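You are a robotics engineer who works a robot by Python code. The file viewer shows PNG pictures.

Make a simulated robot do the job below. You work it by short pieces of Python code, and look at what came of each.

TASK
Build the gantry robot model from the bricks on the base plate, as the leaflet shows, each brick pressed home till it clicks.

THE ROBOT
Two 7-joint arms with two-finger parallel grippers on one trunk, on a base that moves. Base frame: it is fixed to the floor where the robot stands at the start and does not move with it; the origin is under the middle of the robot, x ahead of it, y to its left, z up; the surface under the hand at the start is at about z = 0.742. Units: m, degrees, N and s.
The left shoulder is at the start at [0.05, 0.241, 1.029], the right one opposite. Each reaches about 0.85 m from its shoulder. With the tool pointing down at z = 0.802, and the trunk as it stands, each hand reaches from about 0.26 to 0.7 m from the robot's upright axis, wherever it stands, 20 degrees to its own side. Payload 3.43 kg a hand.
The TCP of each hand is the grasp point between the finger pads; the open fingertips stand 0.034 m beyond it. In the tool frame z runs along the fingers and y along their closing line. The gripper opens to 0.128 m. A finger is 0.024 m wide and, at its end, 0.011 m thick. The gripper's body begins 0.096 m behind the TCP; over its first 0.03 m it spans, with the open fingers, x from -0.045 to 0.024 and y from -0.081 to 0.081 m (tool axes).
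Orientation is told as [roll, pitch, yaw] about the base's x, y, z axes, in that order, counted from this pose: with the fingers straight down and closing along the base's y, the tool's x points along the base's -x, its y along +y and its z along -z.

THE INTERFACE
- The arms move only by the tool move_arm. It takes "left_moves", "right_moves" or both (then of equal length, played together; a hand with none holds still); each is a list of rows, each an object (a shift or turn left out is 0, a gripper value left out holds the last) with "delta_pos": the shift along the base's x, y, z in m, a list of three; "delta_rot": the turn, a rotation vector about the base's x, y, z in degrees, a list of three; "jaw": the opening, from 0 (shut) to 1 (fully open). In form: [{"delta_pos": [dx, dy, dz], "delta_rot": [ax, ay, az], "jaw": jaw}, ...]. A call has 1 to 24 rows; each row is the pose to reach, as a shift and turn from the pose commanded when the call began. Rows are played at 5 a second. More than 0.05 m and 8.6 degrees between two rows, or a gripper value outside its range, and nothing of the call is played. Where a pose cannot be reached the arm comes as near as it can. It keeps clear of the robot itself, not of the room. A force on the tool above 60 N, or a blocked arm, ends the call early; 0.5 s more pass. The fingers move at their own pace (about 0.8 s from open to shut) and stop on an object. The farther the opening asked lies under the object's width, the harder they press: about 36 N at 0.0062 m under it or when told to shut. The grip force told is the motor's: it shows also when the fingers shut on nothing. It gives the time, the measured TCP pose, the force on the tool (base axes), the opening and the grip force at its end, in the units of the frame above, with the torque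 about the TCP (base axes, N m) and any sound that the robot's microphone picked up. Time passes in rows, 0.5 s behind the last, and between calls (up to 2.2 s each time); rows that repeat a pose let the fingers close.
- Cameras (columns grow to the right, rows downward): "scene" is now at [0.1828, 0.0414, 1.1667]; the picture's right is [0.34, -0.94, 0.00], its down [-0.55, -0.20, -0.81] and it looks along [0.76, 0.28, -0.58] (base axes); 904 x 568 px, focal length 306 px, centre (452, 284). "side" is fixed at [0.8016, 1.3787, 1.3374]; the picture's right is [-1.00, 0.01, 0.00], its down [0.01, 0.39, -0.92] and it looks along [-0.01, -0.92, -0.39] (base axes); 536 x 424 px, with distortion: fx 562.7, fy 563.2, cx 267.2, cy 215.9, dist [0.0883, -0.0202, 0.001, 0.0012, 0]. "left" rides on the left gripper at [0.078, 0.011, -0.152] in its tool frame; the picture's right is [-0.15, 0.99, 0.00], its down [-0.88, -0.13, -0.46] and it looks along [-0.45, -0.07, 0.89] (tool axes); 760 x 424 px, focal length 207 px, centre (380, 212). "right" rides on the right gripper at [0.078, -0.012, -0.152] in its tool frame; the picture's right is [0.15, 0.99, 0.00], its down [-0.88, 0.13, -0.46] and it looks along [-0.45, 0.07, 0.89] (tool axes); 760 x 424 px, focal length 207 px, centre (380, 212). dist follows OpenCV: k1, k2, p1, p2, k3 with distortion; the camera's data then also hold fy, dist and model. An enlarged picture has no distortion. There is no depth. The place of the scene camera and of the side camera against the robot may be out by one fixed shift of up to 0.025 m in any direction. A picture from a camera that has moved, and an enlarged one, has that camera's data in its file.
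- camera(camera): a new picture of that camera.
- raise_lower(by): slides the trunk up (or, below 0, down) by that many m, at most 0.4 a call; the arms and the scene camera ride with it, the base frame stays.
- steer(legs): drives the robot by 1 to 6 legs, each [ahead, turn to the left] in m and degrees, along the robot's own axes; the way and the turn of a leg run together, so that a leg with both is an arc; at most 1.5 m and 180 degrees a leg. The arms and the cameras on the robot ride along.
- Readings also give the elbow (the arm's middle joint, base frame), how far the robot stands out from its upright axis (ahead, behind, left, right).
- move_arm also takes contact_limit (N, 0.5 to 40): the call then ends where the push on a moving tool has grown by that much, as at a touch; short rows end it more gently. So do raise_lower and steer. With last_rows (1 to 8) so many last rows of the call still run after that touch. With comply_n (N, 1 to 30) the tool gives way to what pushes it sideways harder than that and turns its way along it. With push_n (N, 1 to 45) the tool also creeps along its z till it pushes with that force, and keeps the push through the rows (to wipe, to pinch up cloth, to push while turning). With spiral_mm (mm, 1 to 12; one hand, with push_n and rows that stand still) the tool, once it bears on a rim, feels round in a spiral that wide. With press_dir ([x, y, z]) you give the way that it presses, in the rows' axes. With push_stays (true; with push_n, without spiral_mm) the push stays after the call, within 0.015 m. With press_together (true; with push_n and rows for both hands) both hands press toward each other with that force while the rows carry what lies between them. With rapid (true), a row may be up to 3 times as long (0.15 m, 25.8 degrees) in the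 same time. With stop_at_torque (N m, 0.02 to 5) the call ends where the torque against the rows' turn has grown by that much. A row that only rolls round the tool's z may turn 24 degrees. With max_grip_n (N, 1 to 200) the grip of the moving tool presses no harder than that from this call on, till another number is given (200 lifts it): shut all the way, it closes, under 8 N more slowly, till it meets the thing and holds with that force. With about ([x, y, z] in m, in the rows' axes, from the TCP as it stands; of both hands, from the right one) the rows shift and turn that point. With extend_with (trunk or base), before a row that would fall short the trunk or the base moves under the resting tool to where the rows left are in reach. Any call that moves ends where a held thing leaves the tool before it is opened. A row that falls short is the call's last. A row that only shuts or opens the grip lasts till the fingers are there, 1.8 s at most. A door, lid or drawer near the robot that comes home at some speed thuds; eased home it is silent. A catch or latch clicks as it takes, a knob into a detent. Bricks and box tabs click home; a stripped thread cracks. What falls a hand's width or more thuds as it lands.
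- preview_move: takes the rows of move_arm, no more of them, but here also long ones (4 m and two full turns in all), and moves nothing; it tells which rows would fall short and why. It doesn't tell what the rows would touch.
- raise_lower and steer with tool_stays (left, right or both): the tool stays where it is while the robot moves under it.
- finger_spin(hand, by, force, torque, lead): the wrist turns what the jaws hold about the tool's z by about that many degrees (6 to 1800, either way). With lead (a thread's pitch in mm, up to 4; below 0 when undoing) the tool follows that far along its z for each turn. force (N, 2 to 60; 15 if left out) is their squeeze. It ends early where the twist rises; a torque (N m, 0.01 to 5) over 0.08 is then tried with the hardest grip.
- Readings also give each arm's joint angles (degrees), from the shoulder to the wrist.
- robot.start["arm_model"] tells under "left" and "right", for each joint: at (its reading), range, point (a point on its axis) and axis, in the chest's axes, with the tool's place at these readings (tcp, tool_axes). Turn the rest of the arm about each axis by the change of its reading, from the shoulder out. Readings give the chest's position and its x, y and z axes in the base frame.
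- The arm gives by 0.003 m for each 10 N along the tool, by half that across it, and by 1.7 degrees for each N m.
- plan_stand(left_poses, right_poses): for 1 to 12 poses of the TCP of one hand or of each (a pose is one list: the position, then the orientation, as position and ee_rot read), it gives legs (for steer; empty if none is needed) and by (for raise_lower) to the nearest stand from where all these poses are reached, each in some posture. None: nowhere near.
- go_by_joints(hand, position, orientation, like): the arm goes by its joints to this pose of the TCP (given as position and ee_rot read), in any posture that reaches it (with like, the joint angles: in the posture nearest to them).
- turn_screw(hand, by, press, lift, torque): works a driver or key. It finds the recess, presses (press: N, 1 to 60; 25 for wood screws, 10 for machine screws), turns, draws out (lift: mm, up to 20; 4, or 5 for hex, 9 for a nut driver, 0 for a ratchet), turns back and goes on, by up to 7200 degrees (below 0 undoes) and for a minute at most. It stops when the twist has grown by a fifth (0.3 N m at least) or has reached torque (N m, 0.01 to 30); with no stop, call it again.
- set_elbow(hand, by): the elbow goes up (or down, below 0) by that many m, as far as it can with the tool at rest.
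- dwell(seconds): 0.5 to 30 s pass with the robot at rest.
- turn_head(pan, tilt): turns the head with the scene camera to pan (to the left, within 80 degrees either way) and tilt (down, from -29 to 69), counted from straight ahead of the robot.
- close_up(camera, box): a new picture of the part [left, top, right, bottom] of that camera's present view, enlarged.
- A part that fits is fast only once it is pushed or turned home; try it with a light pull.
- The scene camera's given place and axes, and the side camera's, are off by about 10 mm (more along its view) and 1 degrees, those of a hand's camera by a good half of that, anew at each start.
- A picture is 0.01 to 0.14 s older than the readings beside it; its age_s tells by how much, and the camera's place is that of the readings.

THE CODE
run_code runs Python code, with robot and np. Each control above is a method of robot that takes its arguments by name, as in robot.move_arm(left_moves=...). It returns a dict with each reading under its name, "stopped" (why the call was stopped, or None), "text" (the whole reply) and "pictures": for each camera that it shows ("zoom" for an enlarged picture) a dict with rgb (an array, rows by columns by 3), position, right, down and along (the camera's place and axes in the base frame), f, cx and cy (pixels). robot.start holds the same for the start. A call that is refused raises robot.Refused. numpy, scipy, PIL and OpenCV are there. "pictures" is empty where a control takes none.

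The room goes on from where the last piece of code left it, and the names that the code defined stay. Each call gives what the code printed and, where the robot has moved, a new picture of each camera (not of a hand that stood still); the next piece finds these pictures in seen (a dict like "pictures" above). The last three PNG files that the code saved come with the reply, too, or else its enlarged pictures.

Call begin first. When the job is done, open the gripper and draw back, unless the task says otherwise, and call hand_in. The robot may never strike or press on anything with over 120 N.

Request:
begin()

```text
The code runs in /workdir/runs/start0.
clock: 0.0
left_position: [0.5174, 0.3352, 0.986]
left_ee_rot: [-0.1, 0.0, 0.1]
left_ft_force: [0.3, -0.6, 0.2]
left_wrist_torque: [0.0, 0.01, 0.01]
left_opening: 0.1278
left_grasp_force: 0.1
left_joint angles: [104.9, 45.9, -77.5, 72.9, 93.6, -115.2, 29.0]
left_elbow: [0.2718, 0.45, 1.0935]
right_position: [0.476, -0.0812, 1.0273]
right_ee_rot: [0.1, -0.1, 0.0]
right_ft_force: [0.2, -0.4, -1.0]
right_wrist_torque: [-0.01, -0.02, 0.0]
right_opening: 0.128
right_grasp_force: 0.1
right_joint angles: [108.9, 16.6, -73.8, 73.7, -77.3, 115.2, -117.4]
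right_elbow: [0.3336, -0.3142, 1.1302]
trunk travel left (down, up): [-0.2, 0.201]
robot x, y, heading: [0.0005, -0.0029, 0.0]
stands out: [0.564, 0.28, 0.515, 0.381]
chest position: [0.0005, -0.0001, 1.0277]
chest axes: [[1.0, 0.0, 0.0], [0.0, 1.0, 0.0], [0.0, 0.0, 1.0]]
head pan, tilt: [20.2, 35.8]
at 0 s; pictures: scene, right, left, side
```

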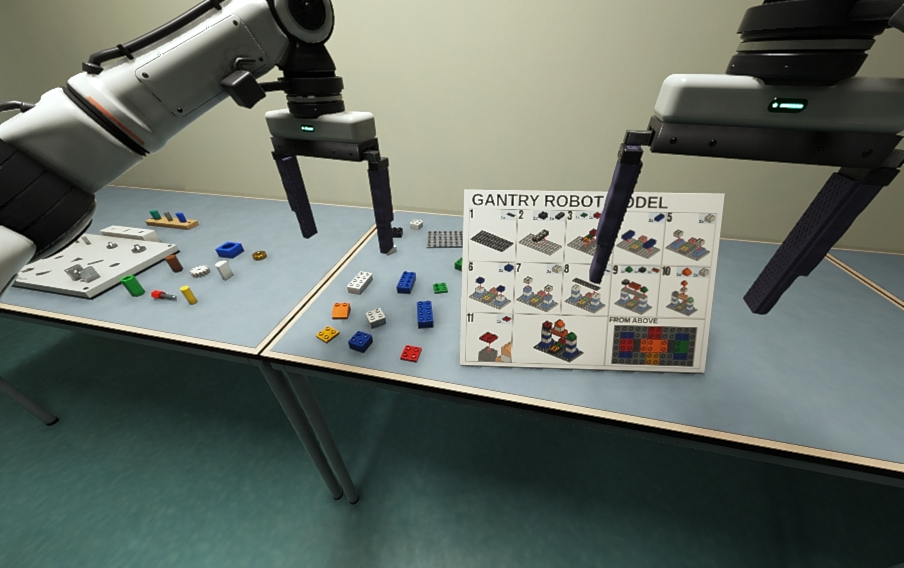

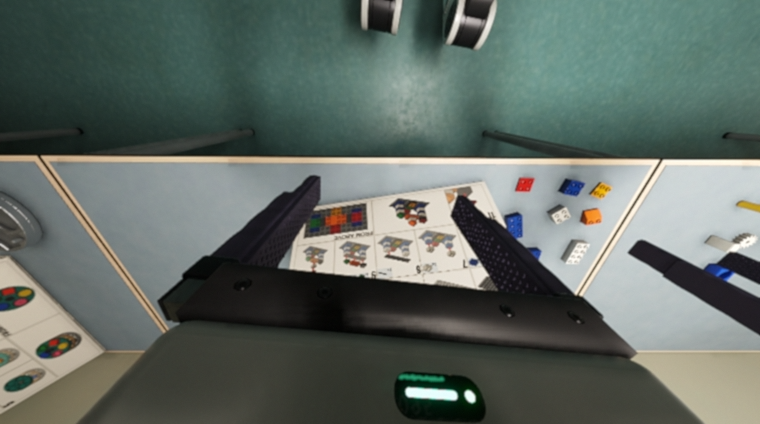

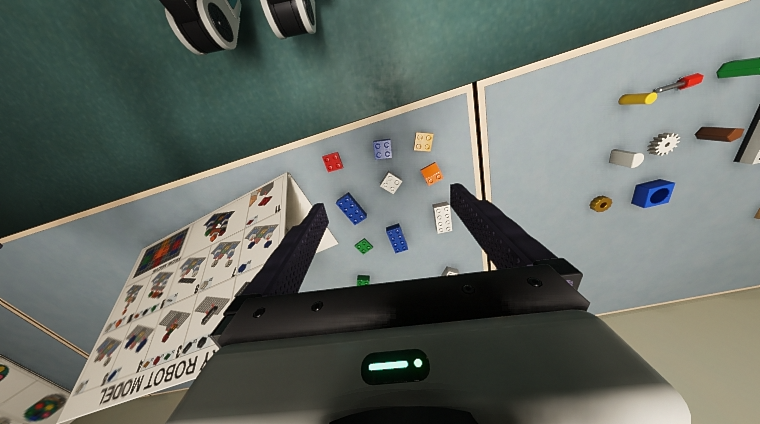

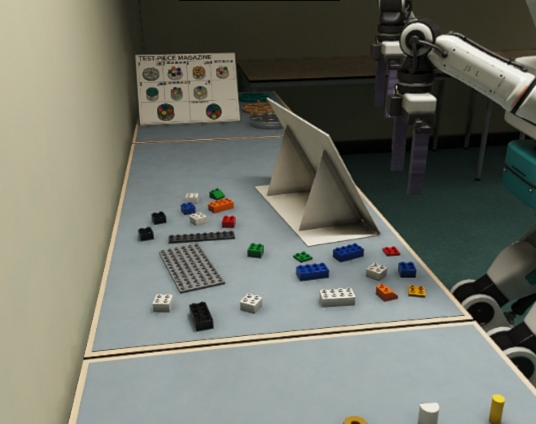

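```python
import numpy as np
from PIL import Image
print(robot.start.keys())
print(robot.start['arm_model'])
r=robot.close_up(camera='scene',box=[455,180,735,380])
print(r.keys(), r['pictures'].keys())
z=r['pictures']['zoom']
print({k:v for k,v in z.items() if k!='rgb'}, z['rgb'].shape)
```

```text
dict_keys(['stopped', 'text', 'clock', 'left_position', 'left_ee_rot', 'left_ft_force', 'left_wrist_torque', 'left_opening', 'left_grasp_force', 'left_joint angles', 'left_elbow', 'right_position', 'right_ee_rot', 'right_ft_force', 'right_wrist_torque', 'right_opening', 'right_grasp_force', 'right_joint angles', 'right_elbow', 'trunk travel left (down, up)', 'robot x, y, heading', 'stands out', 'chest position', 'chest axes', 'head pan, tilt', 'pictures', 'arm_model'])
{'left': {'at': [104.95, 45.88, -77.51, 72.94, 93.64, -115.17, 29.03], 'range': [[-66.0, 170.0], [-23.0, 147.0], [-147.0, 147.0], [2.0, 144.0], [-164.0, 164.0], [-115.0, 115.0], [-172.0, 172.0]], 'point': [[0.05, 0.1768, 0.0], [0.05, 0.2412, 0.0], [0.1126, 0.3079, 0.0167], [0.2709, 0.4501, 0.0635], [0.3561, 0.4257, 0.1054], [0.5176, 0.3361, 0.1922], [0.5176, 0.3361, 0.1372]], 'axis': [[0.0, -1.0, 0.0], [-0.258, 0.0, 0.9662], [-0.6726, -0.7179, -0.1796], [0.4018, -0.1505, -0.9033], [-0.7914, 0.4391, -0.4253], [-0.4852, -0.8744, 0.0001], [0.0, 0.0001, 1.0]], 'slides': [False, False, False, False, False, False, False], 'tcp': [0.5176, 0.3361, -0.0438], 'tool_axes': [[-1.0, -0.0001, 0.0], [-0.0001, 1.0, -0.0001], [0.0, -0.0001, -1.0]]}, 'right': {'at': [108.9, 16.63, -73.84, 73.73, -77.28, 115.16, -117.43], 'range': [[-66.0, 170.0], [-23.0, 147.0], [-147.0, 147.0], [2.0, 144.0], [-164.0, 164.0], [-115.0, 115.0], [-172.0, 172.0]], 'point': [[0.05, -0.1767, 0.0], [0.05, -0.2411, 0.0], [0.1343, -0.2678, 0.0289], [0.3344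, -0.3115, 0.1033], [0.3909, -0.245, 0.1481], [0.476, -0.0811, 0.2348], [0.476, -0.0811, 0.1798]], 'axis': [[0.0, -1.0, 0.0], [0.324, 0.0, -0.9461], [0.9065, -0.2862, 0.3104], [-0.3865, -0.2667, 0.8829], [0.417, 0.8033, 0.4252], [-0.8875, 0.4607, 0.0], [0.0, 0.0, -1.0]], 'slides': [False, False, False, False, False, False, False], 'tcp': [0.476, -0.0811, -0.0012], 'tool_axes': [[-1.0, 0.0, 0.0], [0.0, 1.0, 0.0], [0.0, 0.0, -1.0]]}}
dict_keys(['stopped', 'text', '2.84 times; it has an f, cx and cy of its own', 'pictures']) dict_keys(['zoom'])
{'position': array([0.1828, 0.0414, 1.1667]), 'right': array([ 0.3448, -0.9387,  0.    ]), 'down': array([-0.5486, -0.2015, -0.8114]), 'along': array([ 0.7617,  0.2798, -0.5845]), 'f': 869.2, 'cx': 45.9, 'cy': 295.4, 'age_s': 0.103} (568, 904, 3)
at 0 s; pictures: 002_zoom.png
```

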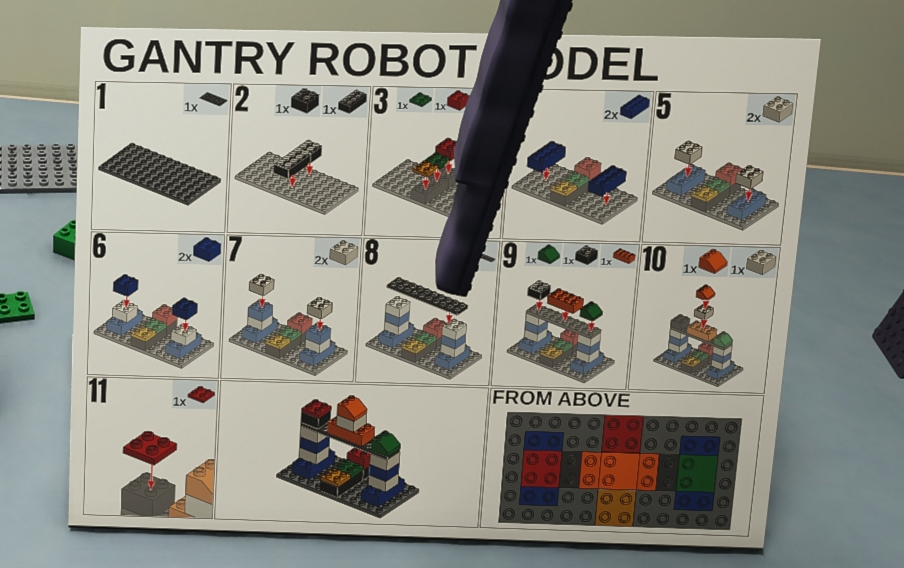

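```python
def rows_lin(dp, dr=(0,0,0), jaw=None, step=0.04, astep=7.5, n=None):
    dp=np.array(dp,float); dr=np.array(dr,float)
    if n is None:
        n=max(1,int(np.ceil(max(np.linalg.norm(dp)/step, np.linalg.norm(dr)/astep))))
    rows=[]
    for i in range(1,n+1):
        d={'delta_pos':list(dp*i/n),'delta_rot':list(dr*i/n)}
        if jaw is not None: d['jaw']=jaw
        rows.append(d)
    return rows
r=robot.move_arm(right_moves=rows_lin([-0.05,-0.22,0.0]))
print(r['text'])
def save(img,name):
    Image.fromarray(img).save(name)
r=robot.close_up(camera='scene',box=[455,180,735,380]); save(r['pictures']['zoom']['rgb'],'a.png')
```

```text
clock: 1.7
left_position: [0.5175, 0.3352, 0.9859]
left_ee_rot: [-0.1, 0.0, 0.1]
left_ft_force: [1.1, 1.4, -0.1]
left_wrist_torque: [0.0, 0.03, 0.02]
left_opening: 0.1278
left_grasp_force: 0.1
left_joint angles: [104.9, 45.9, -77.5, 73.0, 93.6, -115.1, 29.1]
left_elbow: [0.2718, 0.45, 1.0935]
right_position: [0.4268, -0.3013, 1.0311]
right_ee_rot: [0.1, -0.2, 0.2]
right_ft_force: [-0.6, -0.2, 0.4]
right_wrist_torque: [-0.02, 0.01, 0.02]
right_opening: 0.128
right_grasp_force: 0.1
right_joint angles: [130.3, 53.1, -101.2, 93.2, -64.2, 109.4, -137.8]
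right_elbow: [0.2034, -0.4756, 1.1561]
right joints allow a turn about the tool's z of: [320.0, -30.0]
trunk travel left (down, up): [-0.2, 0.201]
robot x, y, heading: [0.0005, -0.0029, 0.0]
stands out: [0.564, 0.28, 0.515, 0.544]
chest position: [0.0006, -0.0, 1.0282]
chest axes: [[1.0, 0.0001, -0.0002], [-0.0001, 1.0, -0.0001], [0.0002, 0.0001, 1.0]]
head pan, tilt: [20.2, 35.8]
at 2 s; pictures: scene, right, side, a.png
```

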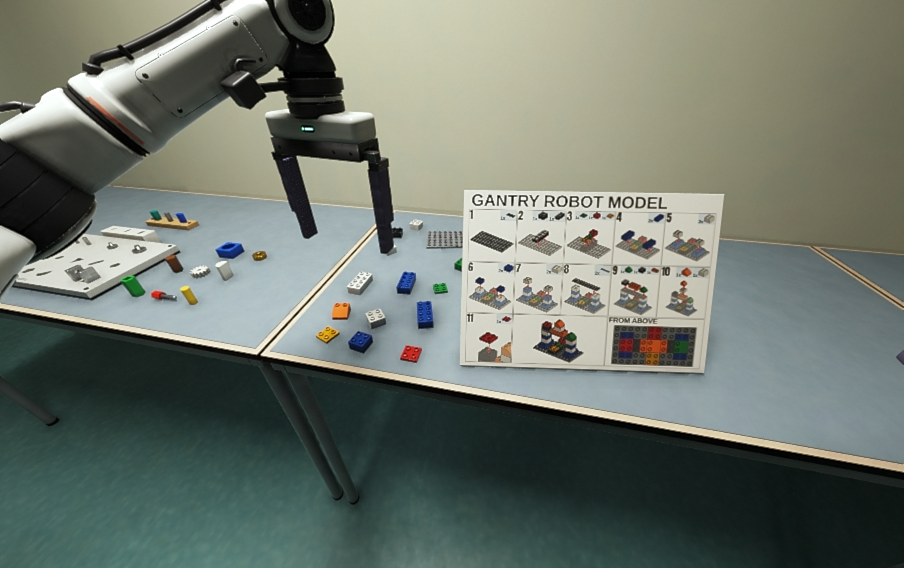

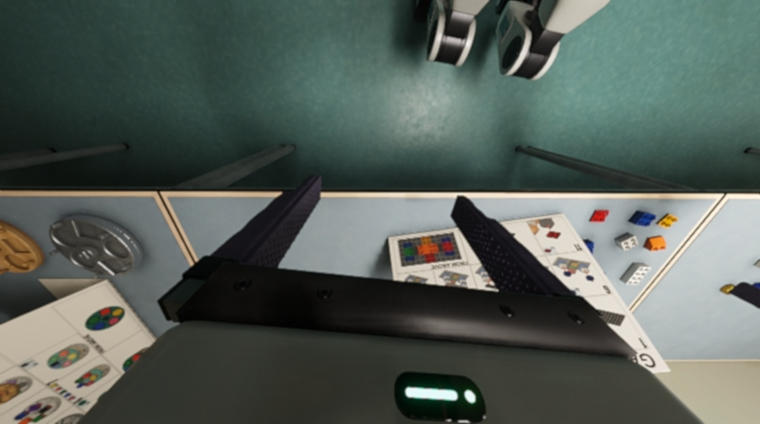

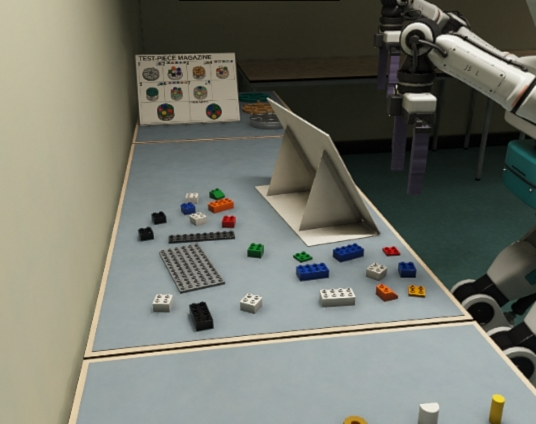

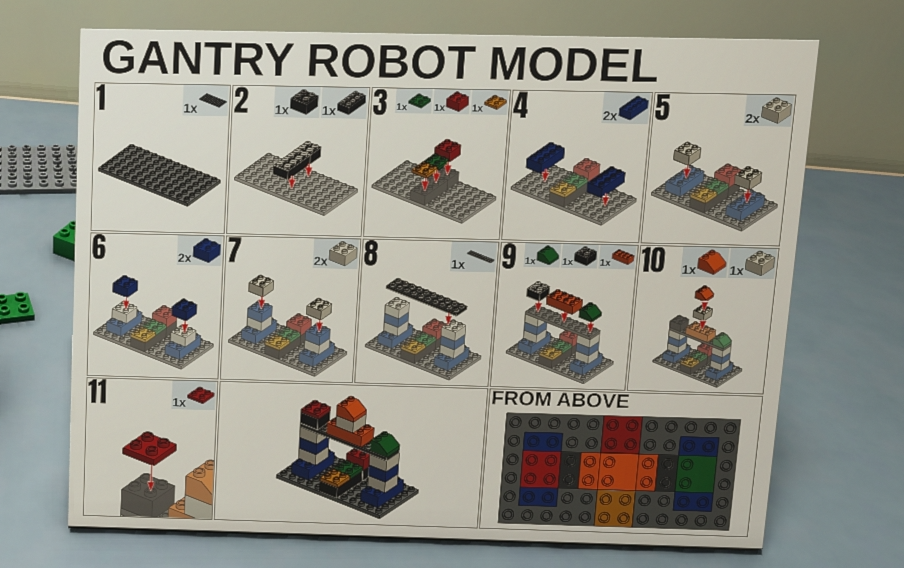

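```python
def zoom(cam,box,name=None):
    r=robot.close_up(camera=cam,box=[float(b) for b in box]); z=r['pictures']['zoom']
    if name: save(z['rgb'],name)
    return z
zoom('scene',[465,205,570,265],'a.png')
zoom('scene',[560,205,665,265],'b.png')
zoom('scene',[620,205,725,265],'c.png')
```

```text
at 2 s; pictures: a.png, b.png, c.png
```

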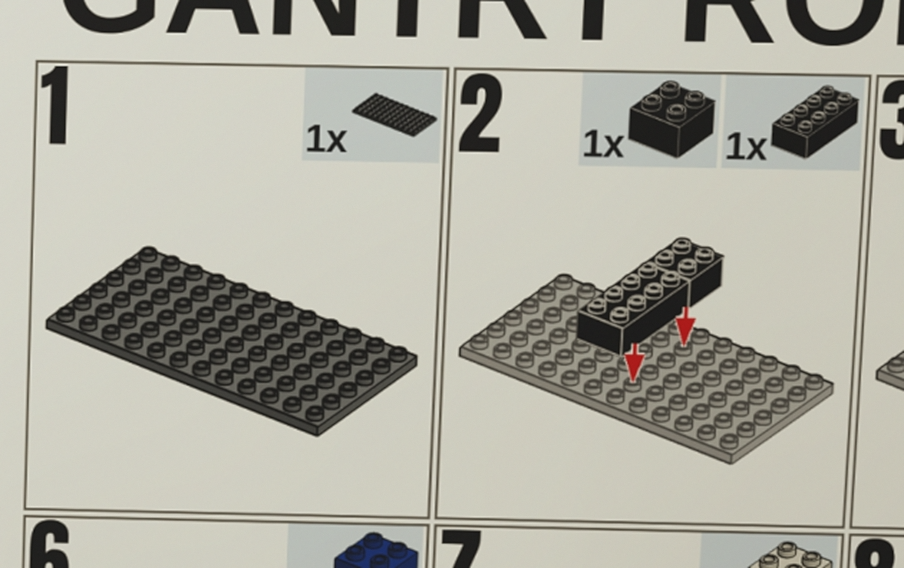

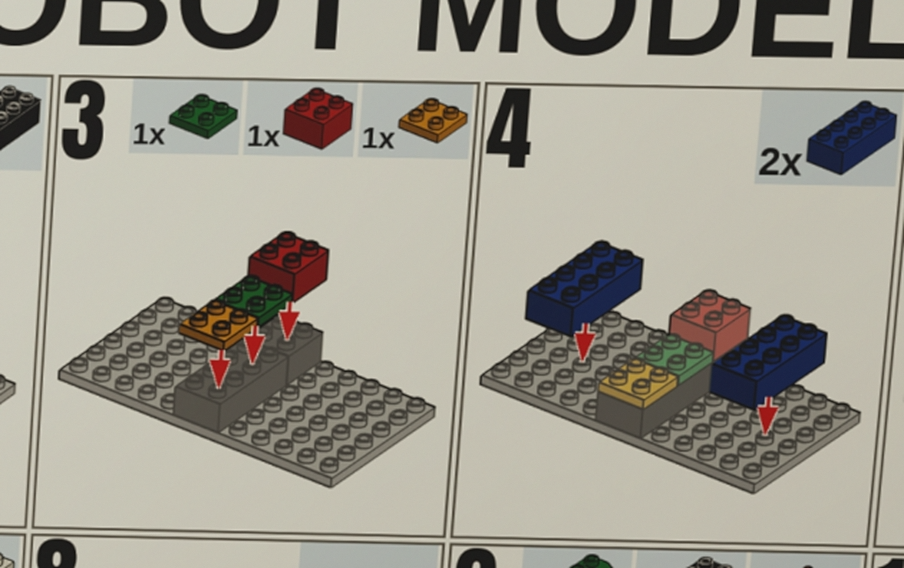

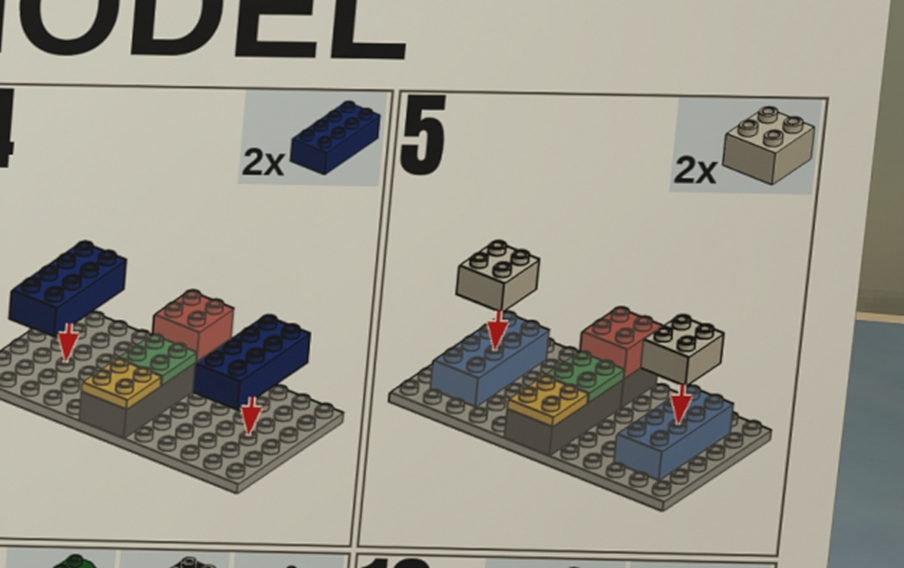

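```python
zoom('scene',[462,257,567,319],'a.png')
zoom('scene',[555,257,660,319],'b.png')
zoom('scene',[612,257,717,319],'c.png')
```

```text
at 2 s; pictures: a.png, b.png, c.png
```

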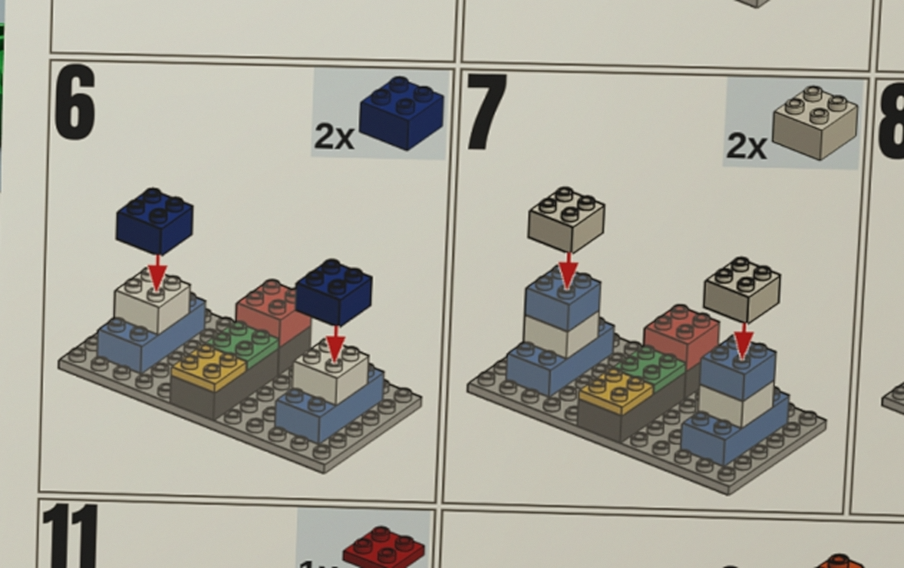

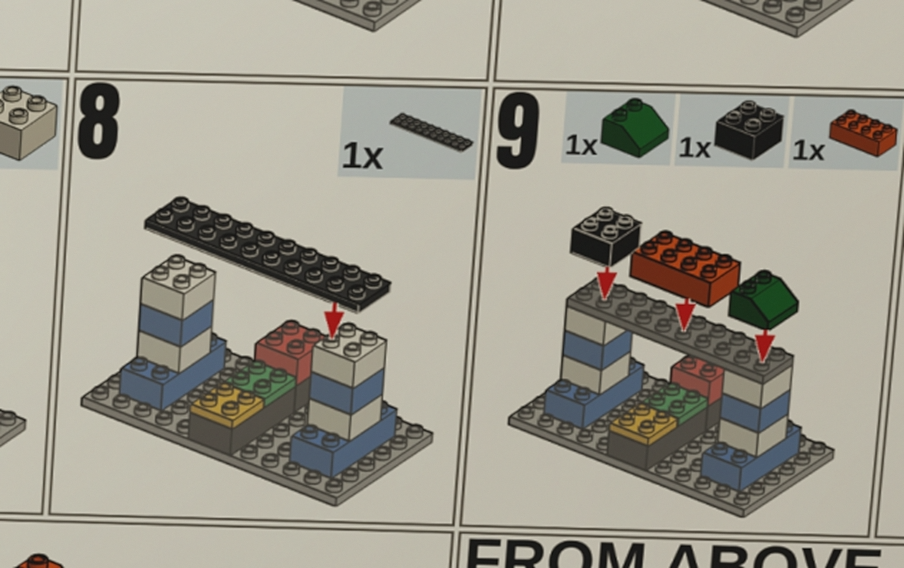

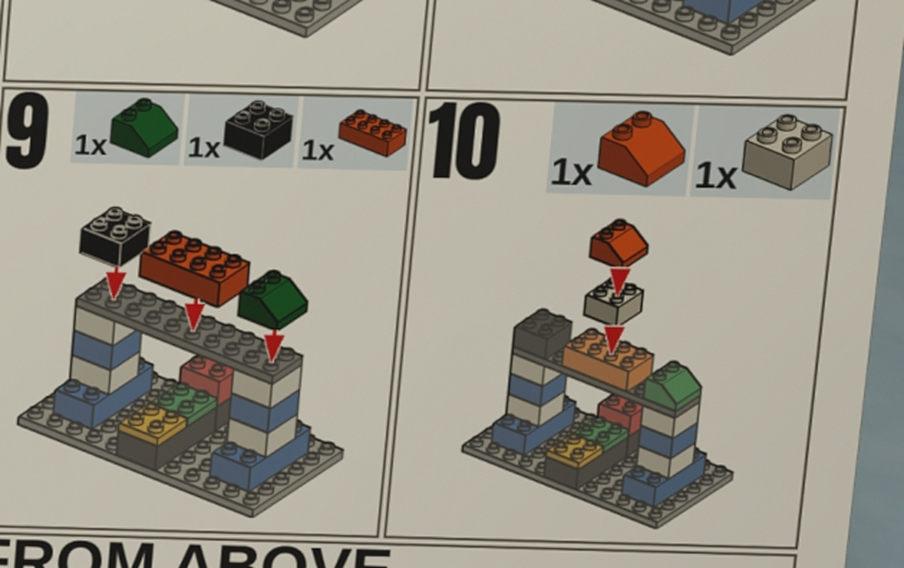

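```python
zoom('scene',[458,308,563,370],'a.png')
zoom('scene',[510,308,615,370],'b.png')
zoom('scene',[602,311,707,373],'c.png')
```

```text
at 2 s; pictures: a.png, b.png, c.png
```

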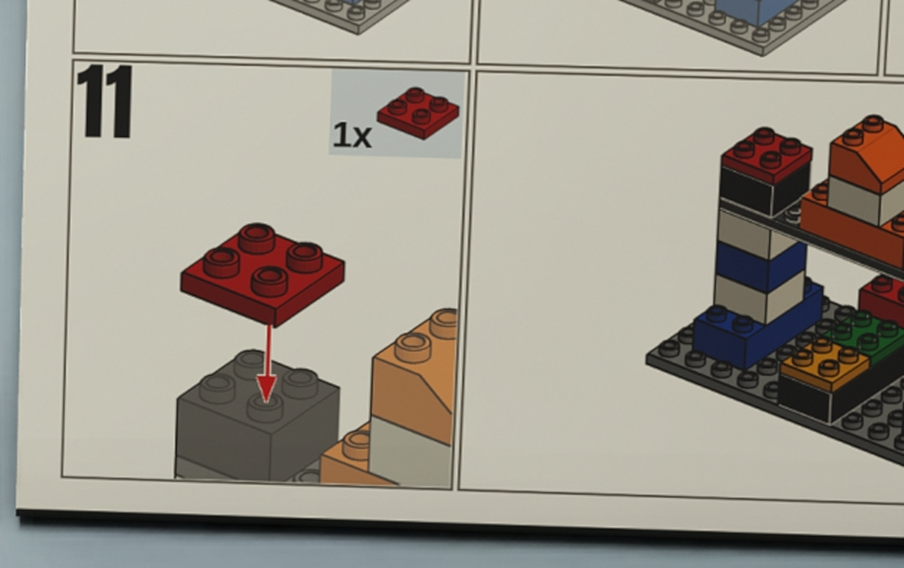

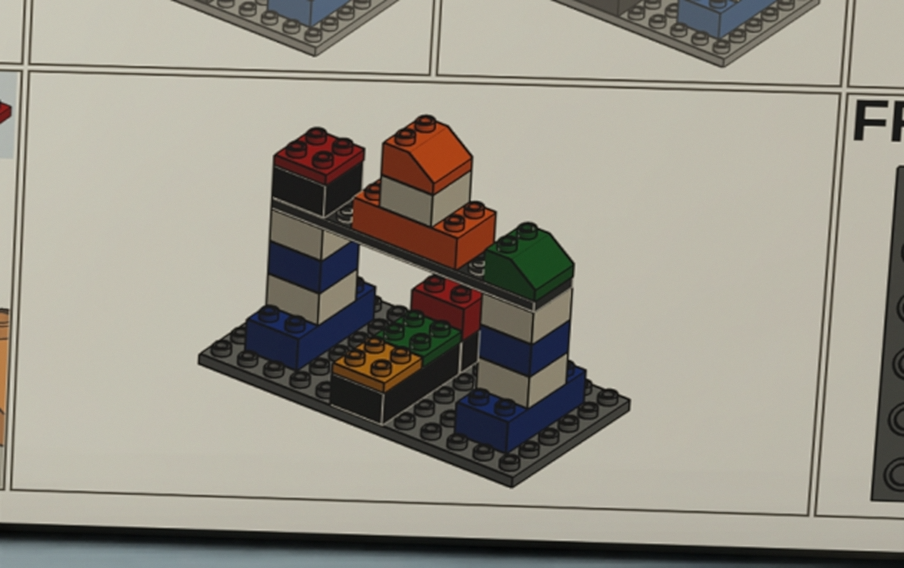

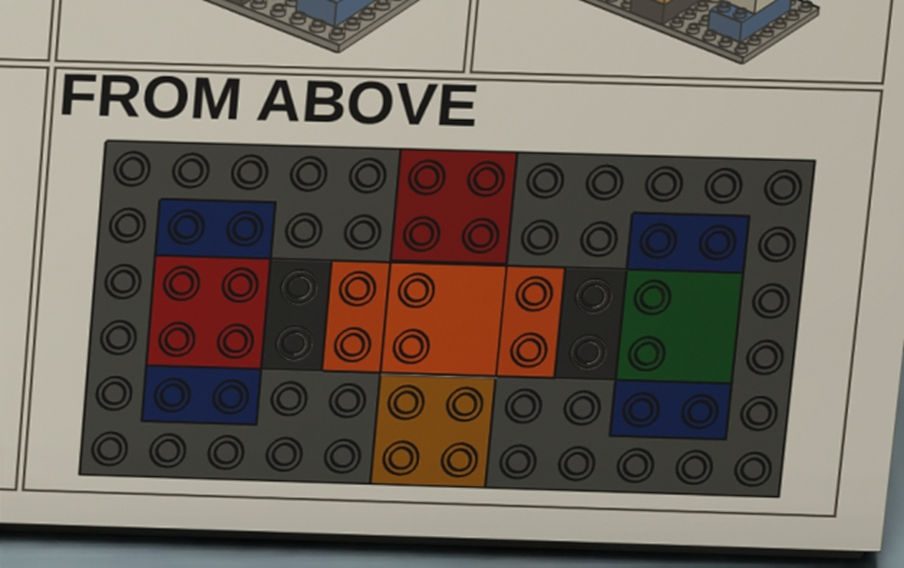

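```python
zoom('side',[125,175,285,300],'a.png')
zoom('side',[280,225,440,340],'b.png')
zoom('scene',[300,210,480,375],'c.png')
```

```text
at 2 s; pictures: a.png, b.png, c.png
```

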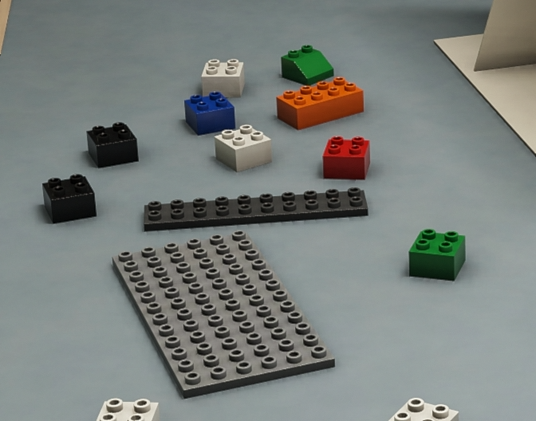

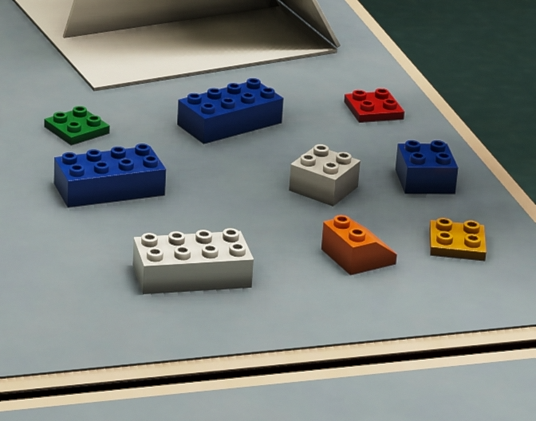

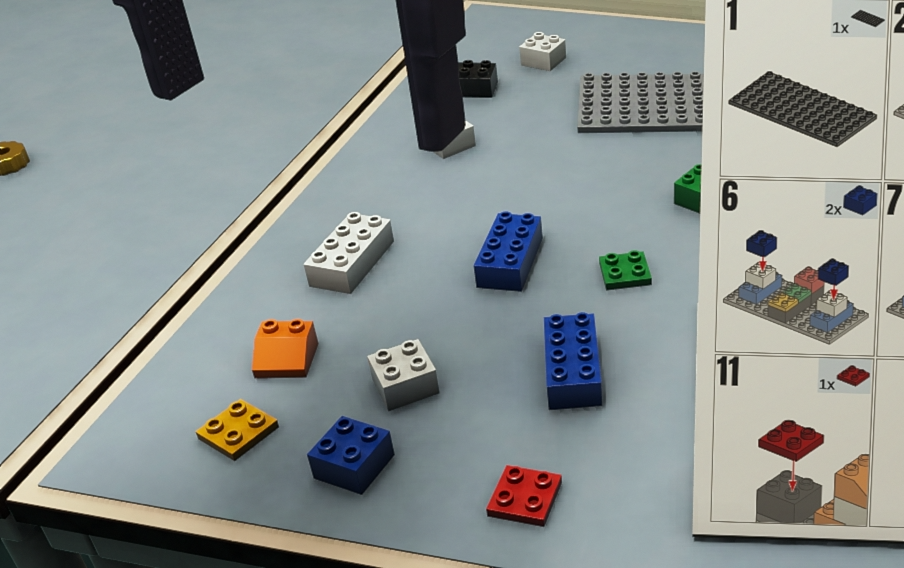

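```python
import cv2
def ray(p,u,v):
    if 'dist' in p and p['dist'] is not None:
        K=np.array([[p['f'],0,p['cx']],[0,p.get('fy',p['f']),p['cy']],[0,0,1]])
        x,y=cv2.undistortPoints(np.array([[[u,v]]],float),K,np.array(p['dist'],float))[0,0]
    else:
        x=(u-p['cx'])/p['f']; y=(v-p['cy'])/p['f']
    d=x*np.array(p['right'])+y*np.array(p['down'])+np.array(p['along'])
    return np.array(p['position']),d
def onz(p,u,v,z=0.742):
    o,d=ray(p,u,v); t=(z-o[2])/d[2]; return o+t*d
def proj(p,X):
    X=np.atleast_2d(X)-np.array(p['position'])
    x=X@np.array(p['right']);y=X@np.array(p['down']);z=X@np.array(p['along'])
    return np.stack([p['cx']+p['f']*x/z,p['cy']+p['f']*y/z],-1)
np.set_printoptions(precision=4,suppress=True,linewidth=150)
S=seen['side']; C=seen['scene']
print({k:v for k,v in S.items() if k!='rgb'})
for n,(u,v) in dict(plateA=(159,252),plateB=(198,244),plateC=(225,284),plateD=(180,292),long1=(168,243),long2=(235,238),w1=(163,305),blk24=(201,318),w2=(251,305),g22=(256,252),w24=(337,298),b24a=(313,273),b24b=(348,254),gp=(303,258),w3=(377,272),b22=(407,271),rp=(391,252),osl=(387,293),yp=(417,292),red=(229,223),o24=(221,207),gs=(217,196),w4=(192,199),b22b=(188,210),w5=(198,220),k1=(158,219),k2=(146,235),tabNL=(472,320),tabFL=(85,357),tabFR=(133,142),lf1=(308,246),lf2=(380,233),lf3=(255,187)).items():
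    print(n,onz(S,u,v,0.745))
print()
for n,(u,v) in dict(edge1=(262,357),edge2=(904,474),far=(377,227),lfL=(459,366),lfR=(705,373),plateL=(427,247),w24=(359,284),yp=(327,335),rp=(411,354)).items():
    print(n,onz(C,u,v,0.742))
```

```text
{'position': array([0.8016, 1.3787, 1.3374]), 'right': array([-0.9999,  0.0141,  0.    ]), 'down': array([ 0.0055,  0.3916, -0.9201]), 'along': array([-0.013 , -0.92  , -0.3916]), 'f': 562.7, 'cx': 267.2, 'cy': 215.9, 'fy': 563.2, 'dist': array([ 0.0883, -0.0202,  0.001 ,  0.0012,  0.    ]), 'model': 'radial', 'age_s': 0.094}
plateA [1.0371 0.1978 0.745 ]
plateB [0.9507 0.1568 0.745 ]
plateC [0.8753 0.3488 0.745 ]
plateD [0.965  0.3794 0.745 ]
long1 [1.0234 0.1501 0.745 ]
long2 [0.8631 0.1245 0.745 ]
w1 [0.9918 0.4278 0.745 ]
blk24 [0.9134 0.4747 0.745 ]
w2 [0.8199 0.4311 0.745 ]
g22 [0.8111 0.2017 0.745 ]
w24 [0.6485 0.4071 0.745 ]
b24a [0.6871 0.3041 0.745 ]
b24b [0.5982 0.2145 0.745 ]
gp [0.7036 0.2334 0.745 ]
w3 [0.5481 0.3007 0.745 ]
b22 [0.4824 0.2966 0.745 ]
rp [0.4971 0.2051 0.745 ]
osl [0.5451 0.3884 0.745 ]
yp [0.4839 0.3846 0.745 ]
red [0.8823 0.0328 0.745 ]
o24 [ 0.91   -0.0783  0.745 ]
gs [ 0.9269 -0.1639  0.745 ]
w4 [ 0.9974 -0.1407  0.745 ]
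b22b [ 0.9994 -0.0576  0.745 ]
w5 [0.9651 0.0119 0.745 ]
k1 [1.0713 0.0037 0.745 ]
k2 [1.0845 0.1035 0.745 ]
tabNL [0.4091 0.4846 0.745 ]
tabFL [1.0964 0.5863 0.745 ]
tabFR [ 1.2894 -0.7478  0.745 ]
lf1 [0.6872 0.1715 0.745 ]
lf2 [0.5016 0.0998 0.745 ]
lf3 [ 0.816  -0.2389  0.745 ]

edge1 [0.4104 0.4865 0.742 ]
edge2 [ 0.5463 -0.4396  0.742 ]
far [0.947  0.5784 0.742 ]
lfL [0.5128 0.1499 0.742 ]
lfR [ 0.6425 -0.2459  0.742 ]
plateL [0.8816 0.3744 0.742 ]
w24 [0.6604 0.4525 0.742 ]
yp [0.4954 0.4134 0.742 ]
rp [0.5084 0.24   0.742 ]
at 2 s; pictures: none, as the robot has not moved
```

```python
zoom('side',[336,0,536,424],'a.png')
zoom('side',[230,80,420,260],'b.png')
print(robot.plan_stand(left_poses=[[0.95,0.27,0.78,0,0,20],[1.07,0.1,0.78,0,0,20],[0.95,0.27,0.9,0,0,20]]))
print(robot.plan_stand(right_poses=[[0.95,0.27,0.78,0,0,20],[1.07,0.1,0.78,0,0,20],[1.0,-0.14,0.78,0,0,20]]))
```

```text
{'stopped': None, 'text': 'legs: [[0.0, 26.6], [0.3354, 0.0], [0.0, -116.6]]\nby: -0.1', 'legs': [[0.0, 26.6], [0.3354, 0.0], [0.0, -116.6]], 'by': -0.1, 'pictures': {}}
{'stopped': None, 'text': 'legs: [[0.3, 0.0], [0.0, 90.0]]\nby: -0.1', 'legs': [[0.3, 0.0], [0.0, 90.0]], 'by': -0.1, 'pictures': {}}
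at 2 s; pictures: scene, side, a.png, b.png
```

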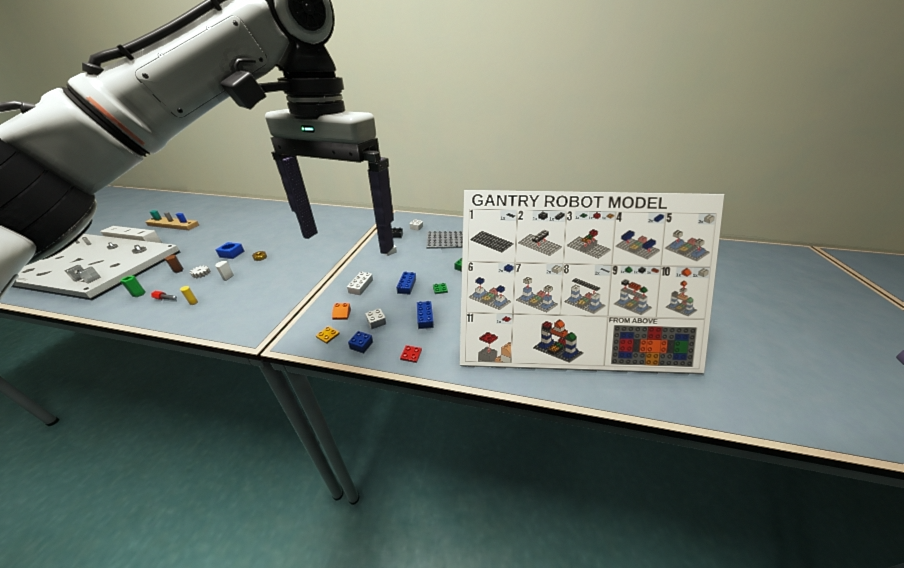

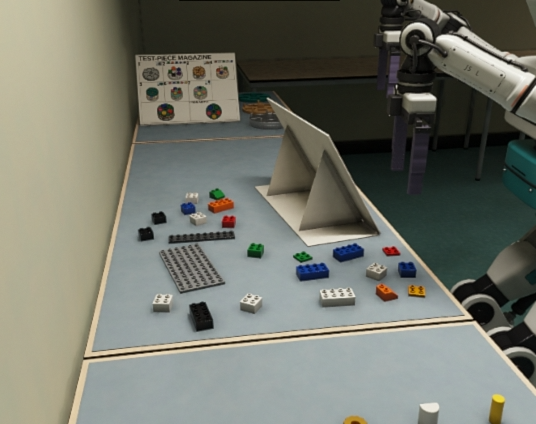

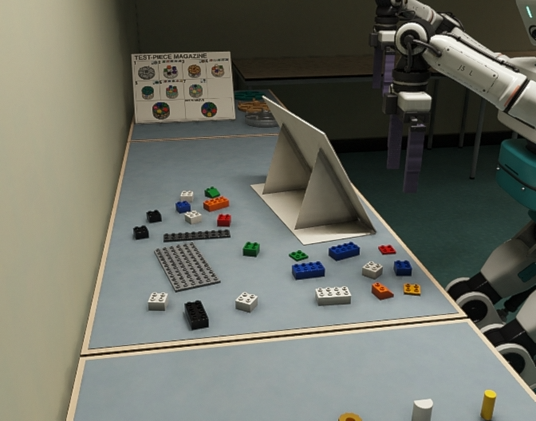

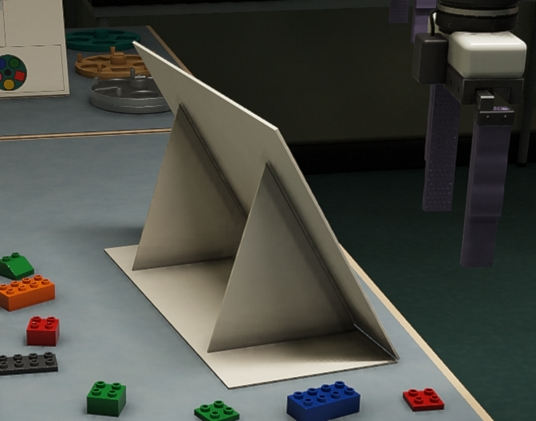

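```python
print(robot.preview_move(right_moves=rows_lin([-0.27,-0.25,0.0],[0,0,-40]))['text'])
r=robot.move_arm(right_moves=rows_lin([-0.27,-0.25,0.0],[0,0,-40]))
print(r['text'])
```

```text
right hand would fall short: row 5, 6, 7, 8, 9, 10 (row 5: joint 1, 6 at its end (1 is at the shoulder); short by 0.033 m and 4.0 degrees; another posture of the arm reaches the last pose; with extend_with the robot looks for a place from which the rows are in reach)
clock: 3.2
left_position: [0.5173, 0.3352, 0.986]
left_ee_rot: [-0.1, 0.0, 0.1]
left_ft_force: [-0.4, -0.8, -0.5]
left_wrist_torque: [0.01, 0.0, -0.01]
left_opening: 0.1278
left_grasp_force: 0.1
left_joint angles: [104.9, 45.9, -77.5, 73.0, 93.6, -115.1, 29.1]
left_elbow: [0.2708, 0.4481, 1.093]
right_position: [0.3164, -0.4024, 1.0278]
right_ee_rot: [0.0, 0.2, -16.2]
right_ft_force: [-0.6, 0.5, 0.2]
right_wrist_torque: [0.01, 0.01, 0.0]
right_opening: 0.128
right_grasp_force: 0.0
right_joint angles: [167.9, 73.8, -133.1, 108.2, -61.6, 115.7, -130.6]
right_elbow: [0.0857, -0.5333, 1.1236]
right hand out of reach, approached as far as the arm can: row 5 (row 5: joint 1, 6 at its end (1 is at the shoulder); short by 0.033 m and 4.0 degrees)
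right joints allow a turn about the tool's z of: [300.0, -40.0]
trunk travel left (down, up): [-0.2, 0.201]
robot x, y, heading: [0.0005, -0.0029, 0.0]
stands out: [0.564, 0.28, 0.515, 0.602]
chest position: [0.0014, 0.0009, 1.0298]
chest axes: [[1.0, 0.0, 0.0], [0.0, 1.0, 0.0], [0.0, 0.0, 1.0]]
head pan, tilt: [20.2, 35.8]
at 3 s; pictures: scene, right, side
```

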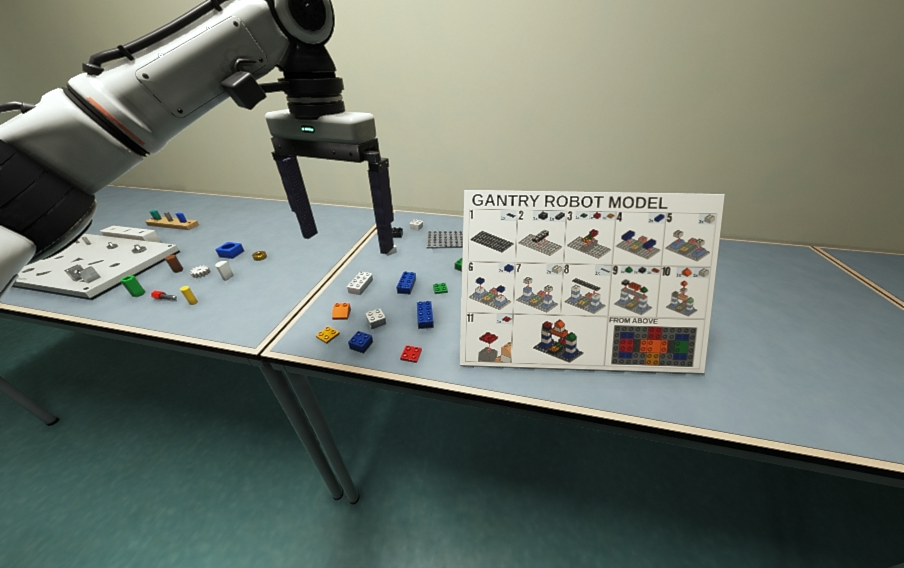

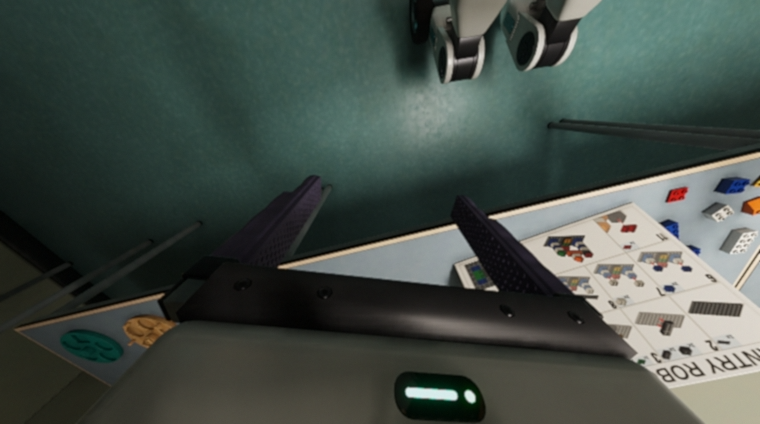

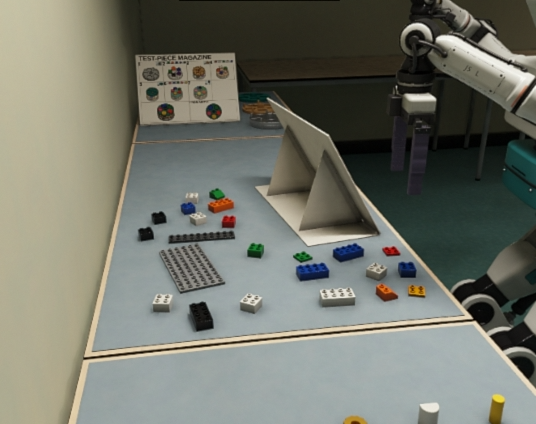

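```python
from scipy.spatial.transform import Rotation as Rot
AM=robot.start['arm_model']
def fk(hand,q,full=False):
    m=AM[hand]; R=np.eye(3); t=np.zeros(3); pts=[]
    for i in range(7):
        p=np.array(m['point'][i]); a=np.array(m['axis'][i]); a=a/np.linalg.norm(a)
        pts.append(R@p+t)
        Ri=Rot.from_rotvec(a*np.radians(q[i]-m['at'][i])).as_matrix()
        t=t+R@(p-Ri@p); R=R@Ri
    P=R@np.array(m['tcp'])+t; T=R@np.array(m['tool_axes']).T
    return (P,T,np.array(pts)) if full else (P,T)
P,T=fk('right',r['right_joint angles']); print(P+np.array(r['chest position']),T)
def tri(obs):
    A=np.zeros((3,3));b=np.zeros(3)
    for p,u,v in obs:
        o,d=ray(p,u,v); d=d/np.linalg.norm(d); M=np.eye(3)-np.outer(d,d); A+=M; b+=M@o
    X=np.linalg.solve(A,b)
    res=[]
    for p,u,v in obs:
        o,d=ray(p,u,v); d=d/np.linalg.norm(d); res.append(np.linalg.norm(np.cross(X-o,d)))
    return X,np.array(res)
S=seen['side'];C=seen['scene'];L0=robot.start['pictures']['left'];R0=robot.start['pictures']['right']
print({k:v for k,v in L0.items() if k!='rgb'})
print('TL',tri([(S,330,134),(C,464,189)]))
print('TR',tri([(S,267,97),(C,725,194)]))
print('BL',tri([(S,380,233),(C,459,366),(L0,288,172)]))
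print('BL',onz(L0,288,172), 'BR',onz(L0,143,250),onz(R0,487,181))
print('corner',onz(L0,473,83),onz(L0,0,240),onz(R0,660,159),onz(R0,42,156))
print('rp',onz(L0,333,161,0.748),onz(R0,525,184,0.748),onz(C,411,353,0.748),onz(S,391,250,0.748))
print('yp',onz(L0,424,141,0.748),onz(R0,600,189,0.748),onz(C,327,333,0.748),onz(S,417,290,0.748))
print('w24',onz(L0,443,218,0.761),onz(R0,577,252,0.761),onz(C,360,279,0.761),onz(S,337,293,0.761))
```

```text
[ 0.3179 -0.4031  1.0267] [[-0.9601  0.2795 -0.0039]
 [ 0.2795  0.9601 -0.0015]
 [ 0.0033 -0.0025 -1.    ]]
{'position': array([0.4396, 0.3477, 1.1378]), 'right': array([0.1462, 0.9892, 0.0013]), 'down': array([ 0.8813, -0.1309,  0.4541]), 'along': array([ 0.4494, -0.0652, -0.8909]), 'f': 206.8, 'cx': 380.0, 'cy': 212.0, 'age_s': 0.106}
TL (array([0.6451, 0.1873, 1.0138]), array([0.0087, 0.0087]))
TR (array([ 0.7775, -0.2007,  1.013 ]), array([0.0124, 0.0124]))
BL (array([0.5141, 0.1521, 0.758 ]), array([0.0102, 0.0114, 0.0125]))
BL [0.526  0.1537 0.742 ] BR [ 0.6567 -0.2506  0.742 ] [0.5094 0.1634 0.742 ]
corner [0.4279 0.5033 0.742 ] [ 0.5824 -0.5567  0.742 ] [0.4101 0.5054 0.742 ] [ 0.5931 -0.7776  0.742 ]
rp [0.5169 0.2476 0.748 ] [0.5022 0.2451 0.748 ] [0.5063 0.2384 0.748 ] [0.4964 0.2007 0.748 ]
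yp [0.5059 0.4185 0.748 ] [0.4889 0.4153 0.748 ] [0.4958 0.412  0.748 ] [0.4834 0.3818 0.748 ]
w24 [0.6627 0.4475 0.761 ] [0.6501 0.4482 0.761 ] [0.6575 0.4439 0.761 ] [0.6502 0.4146 0.761 ]
at 3 s; pictures: none, as the robot has not moved
```

```python
r=robot.raise_lower(by=0.19); print(r['text'])
r=robot.steer(legs=[[0.1,0]]); print(r['text'])
zoom('side',[400,0,536,424],'a.png')
```

```text
clock: 6.2
left_position: [0.5173, 0.336, 1.1751]
left_ee_rot: [-0.1, 0.0, 0.1]
left_ft_force: [0.1, 0.4, 0.5]
left_wrist_torque: [0.03, -0.01, 0.0]
left_opening: 0.1278
left_grasp_force: 0.0
left_joint angles: [104.9, 45.9, -77.4, 72.9, 93.6, -115.2, 29.0]
left_elbow: [0.2734, 0.4523, 1.2787]
right_position: [0.3162, -0.403, 1.216]
right_ee_rot: [-0.1, 0.2, -16.2]
right_ft_force: [0.9, -0.2, 0.8]
right_wrist_torque: [0.02, 0.0, -0.03]
right_opening: 0.128
right_grasp_force: 0.1
right_joint angles: [169.3, 73.3, -134.8, 108.1, -61.2, 115.2, -130.9]
right_elbow: [0.0827, -0.5344, 1.3162]
trunk travel left (down, up): [-0.39, 0.011]
robot x, y, heading: [0.0005, -0.0029, 0.0]
stands out: [0.564, 0.28, 0.515, 0.602]
chest position: [0.0006, -0.0001, 1.2184]
chest axes: [[1.0, 0.0, -0.0001], [0.0, 1.0, 0.0], [0.0001, 0.0, 1.0]]
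head pan, tilt: [20.2, 35.8]
clock: 7.7
left_position: [0.6169, 0.3365, 1.1742]
left_ee_rot: [-0.1, 0.0, 0.1]
left_ft_force: [0.5, 0.1, -0.3]
left_wrist_torque: [0.01, 0.03, 0.0]
left_opening: 0.1278
left_grasp_force: 0.1
left_joint angles: [105.0, 45.8, -77.4, 72.8, 93.6, -115.3, 29.0]
left_elbow: [0.3714, 0.4511, 1.281]
right_position: [0.4159, -0.4041, 1.216]
right_ee_rot: [-0.1, 0.2, -16.2]
right_ft_force: [0.1, -0.1, 0.1]
right_wrist_torque: [0.03, 0.04, -0.03]
right_opening: 0.128
right_grasp_force: 0.0
right_joint angles: [169.3, 73.3, -134.8, 108.1, -61.2, 115.2, -131.0]
right_elbow: [0.1822, -0.5342, 1.3162]
trunk travel left (down, up): [-0.39, 0.012]
robot x, y, heading: [0.098, 0.0006, 0.1]
stands out: [0.565, 0.28, 0.515, 0.601]
chest position: [0.0998, 0.0004, 1.2194]
chest axes: [[1.0, 0.0, -0.0007], [0.0, 1.0, 0.0], [0.0007, 0.0, 1.0]]
head pan, tilt: [20.2, 35.8]
at 8 s; pictures: scene, right, left, side, a.png
```

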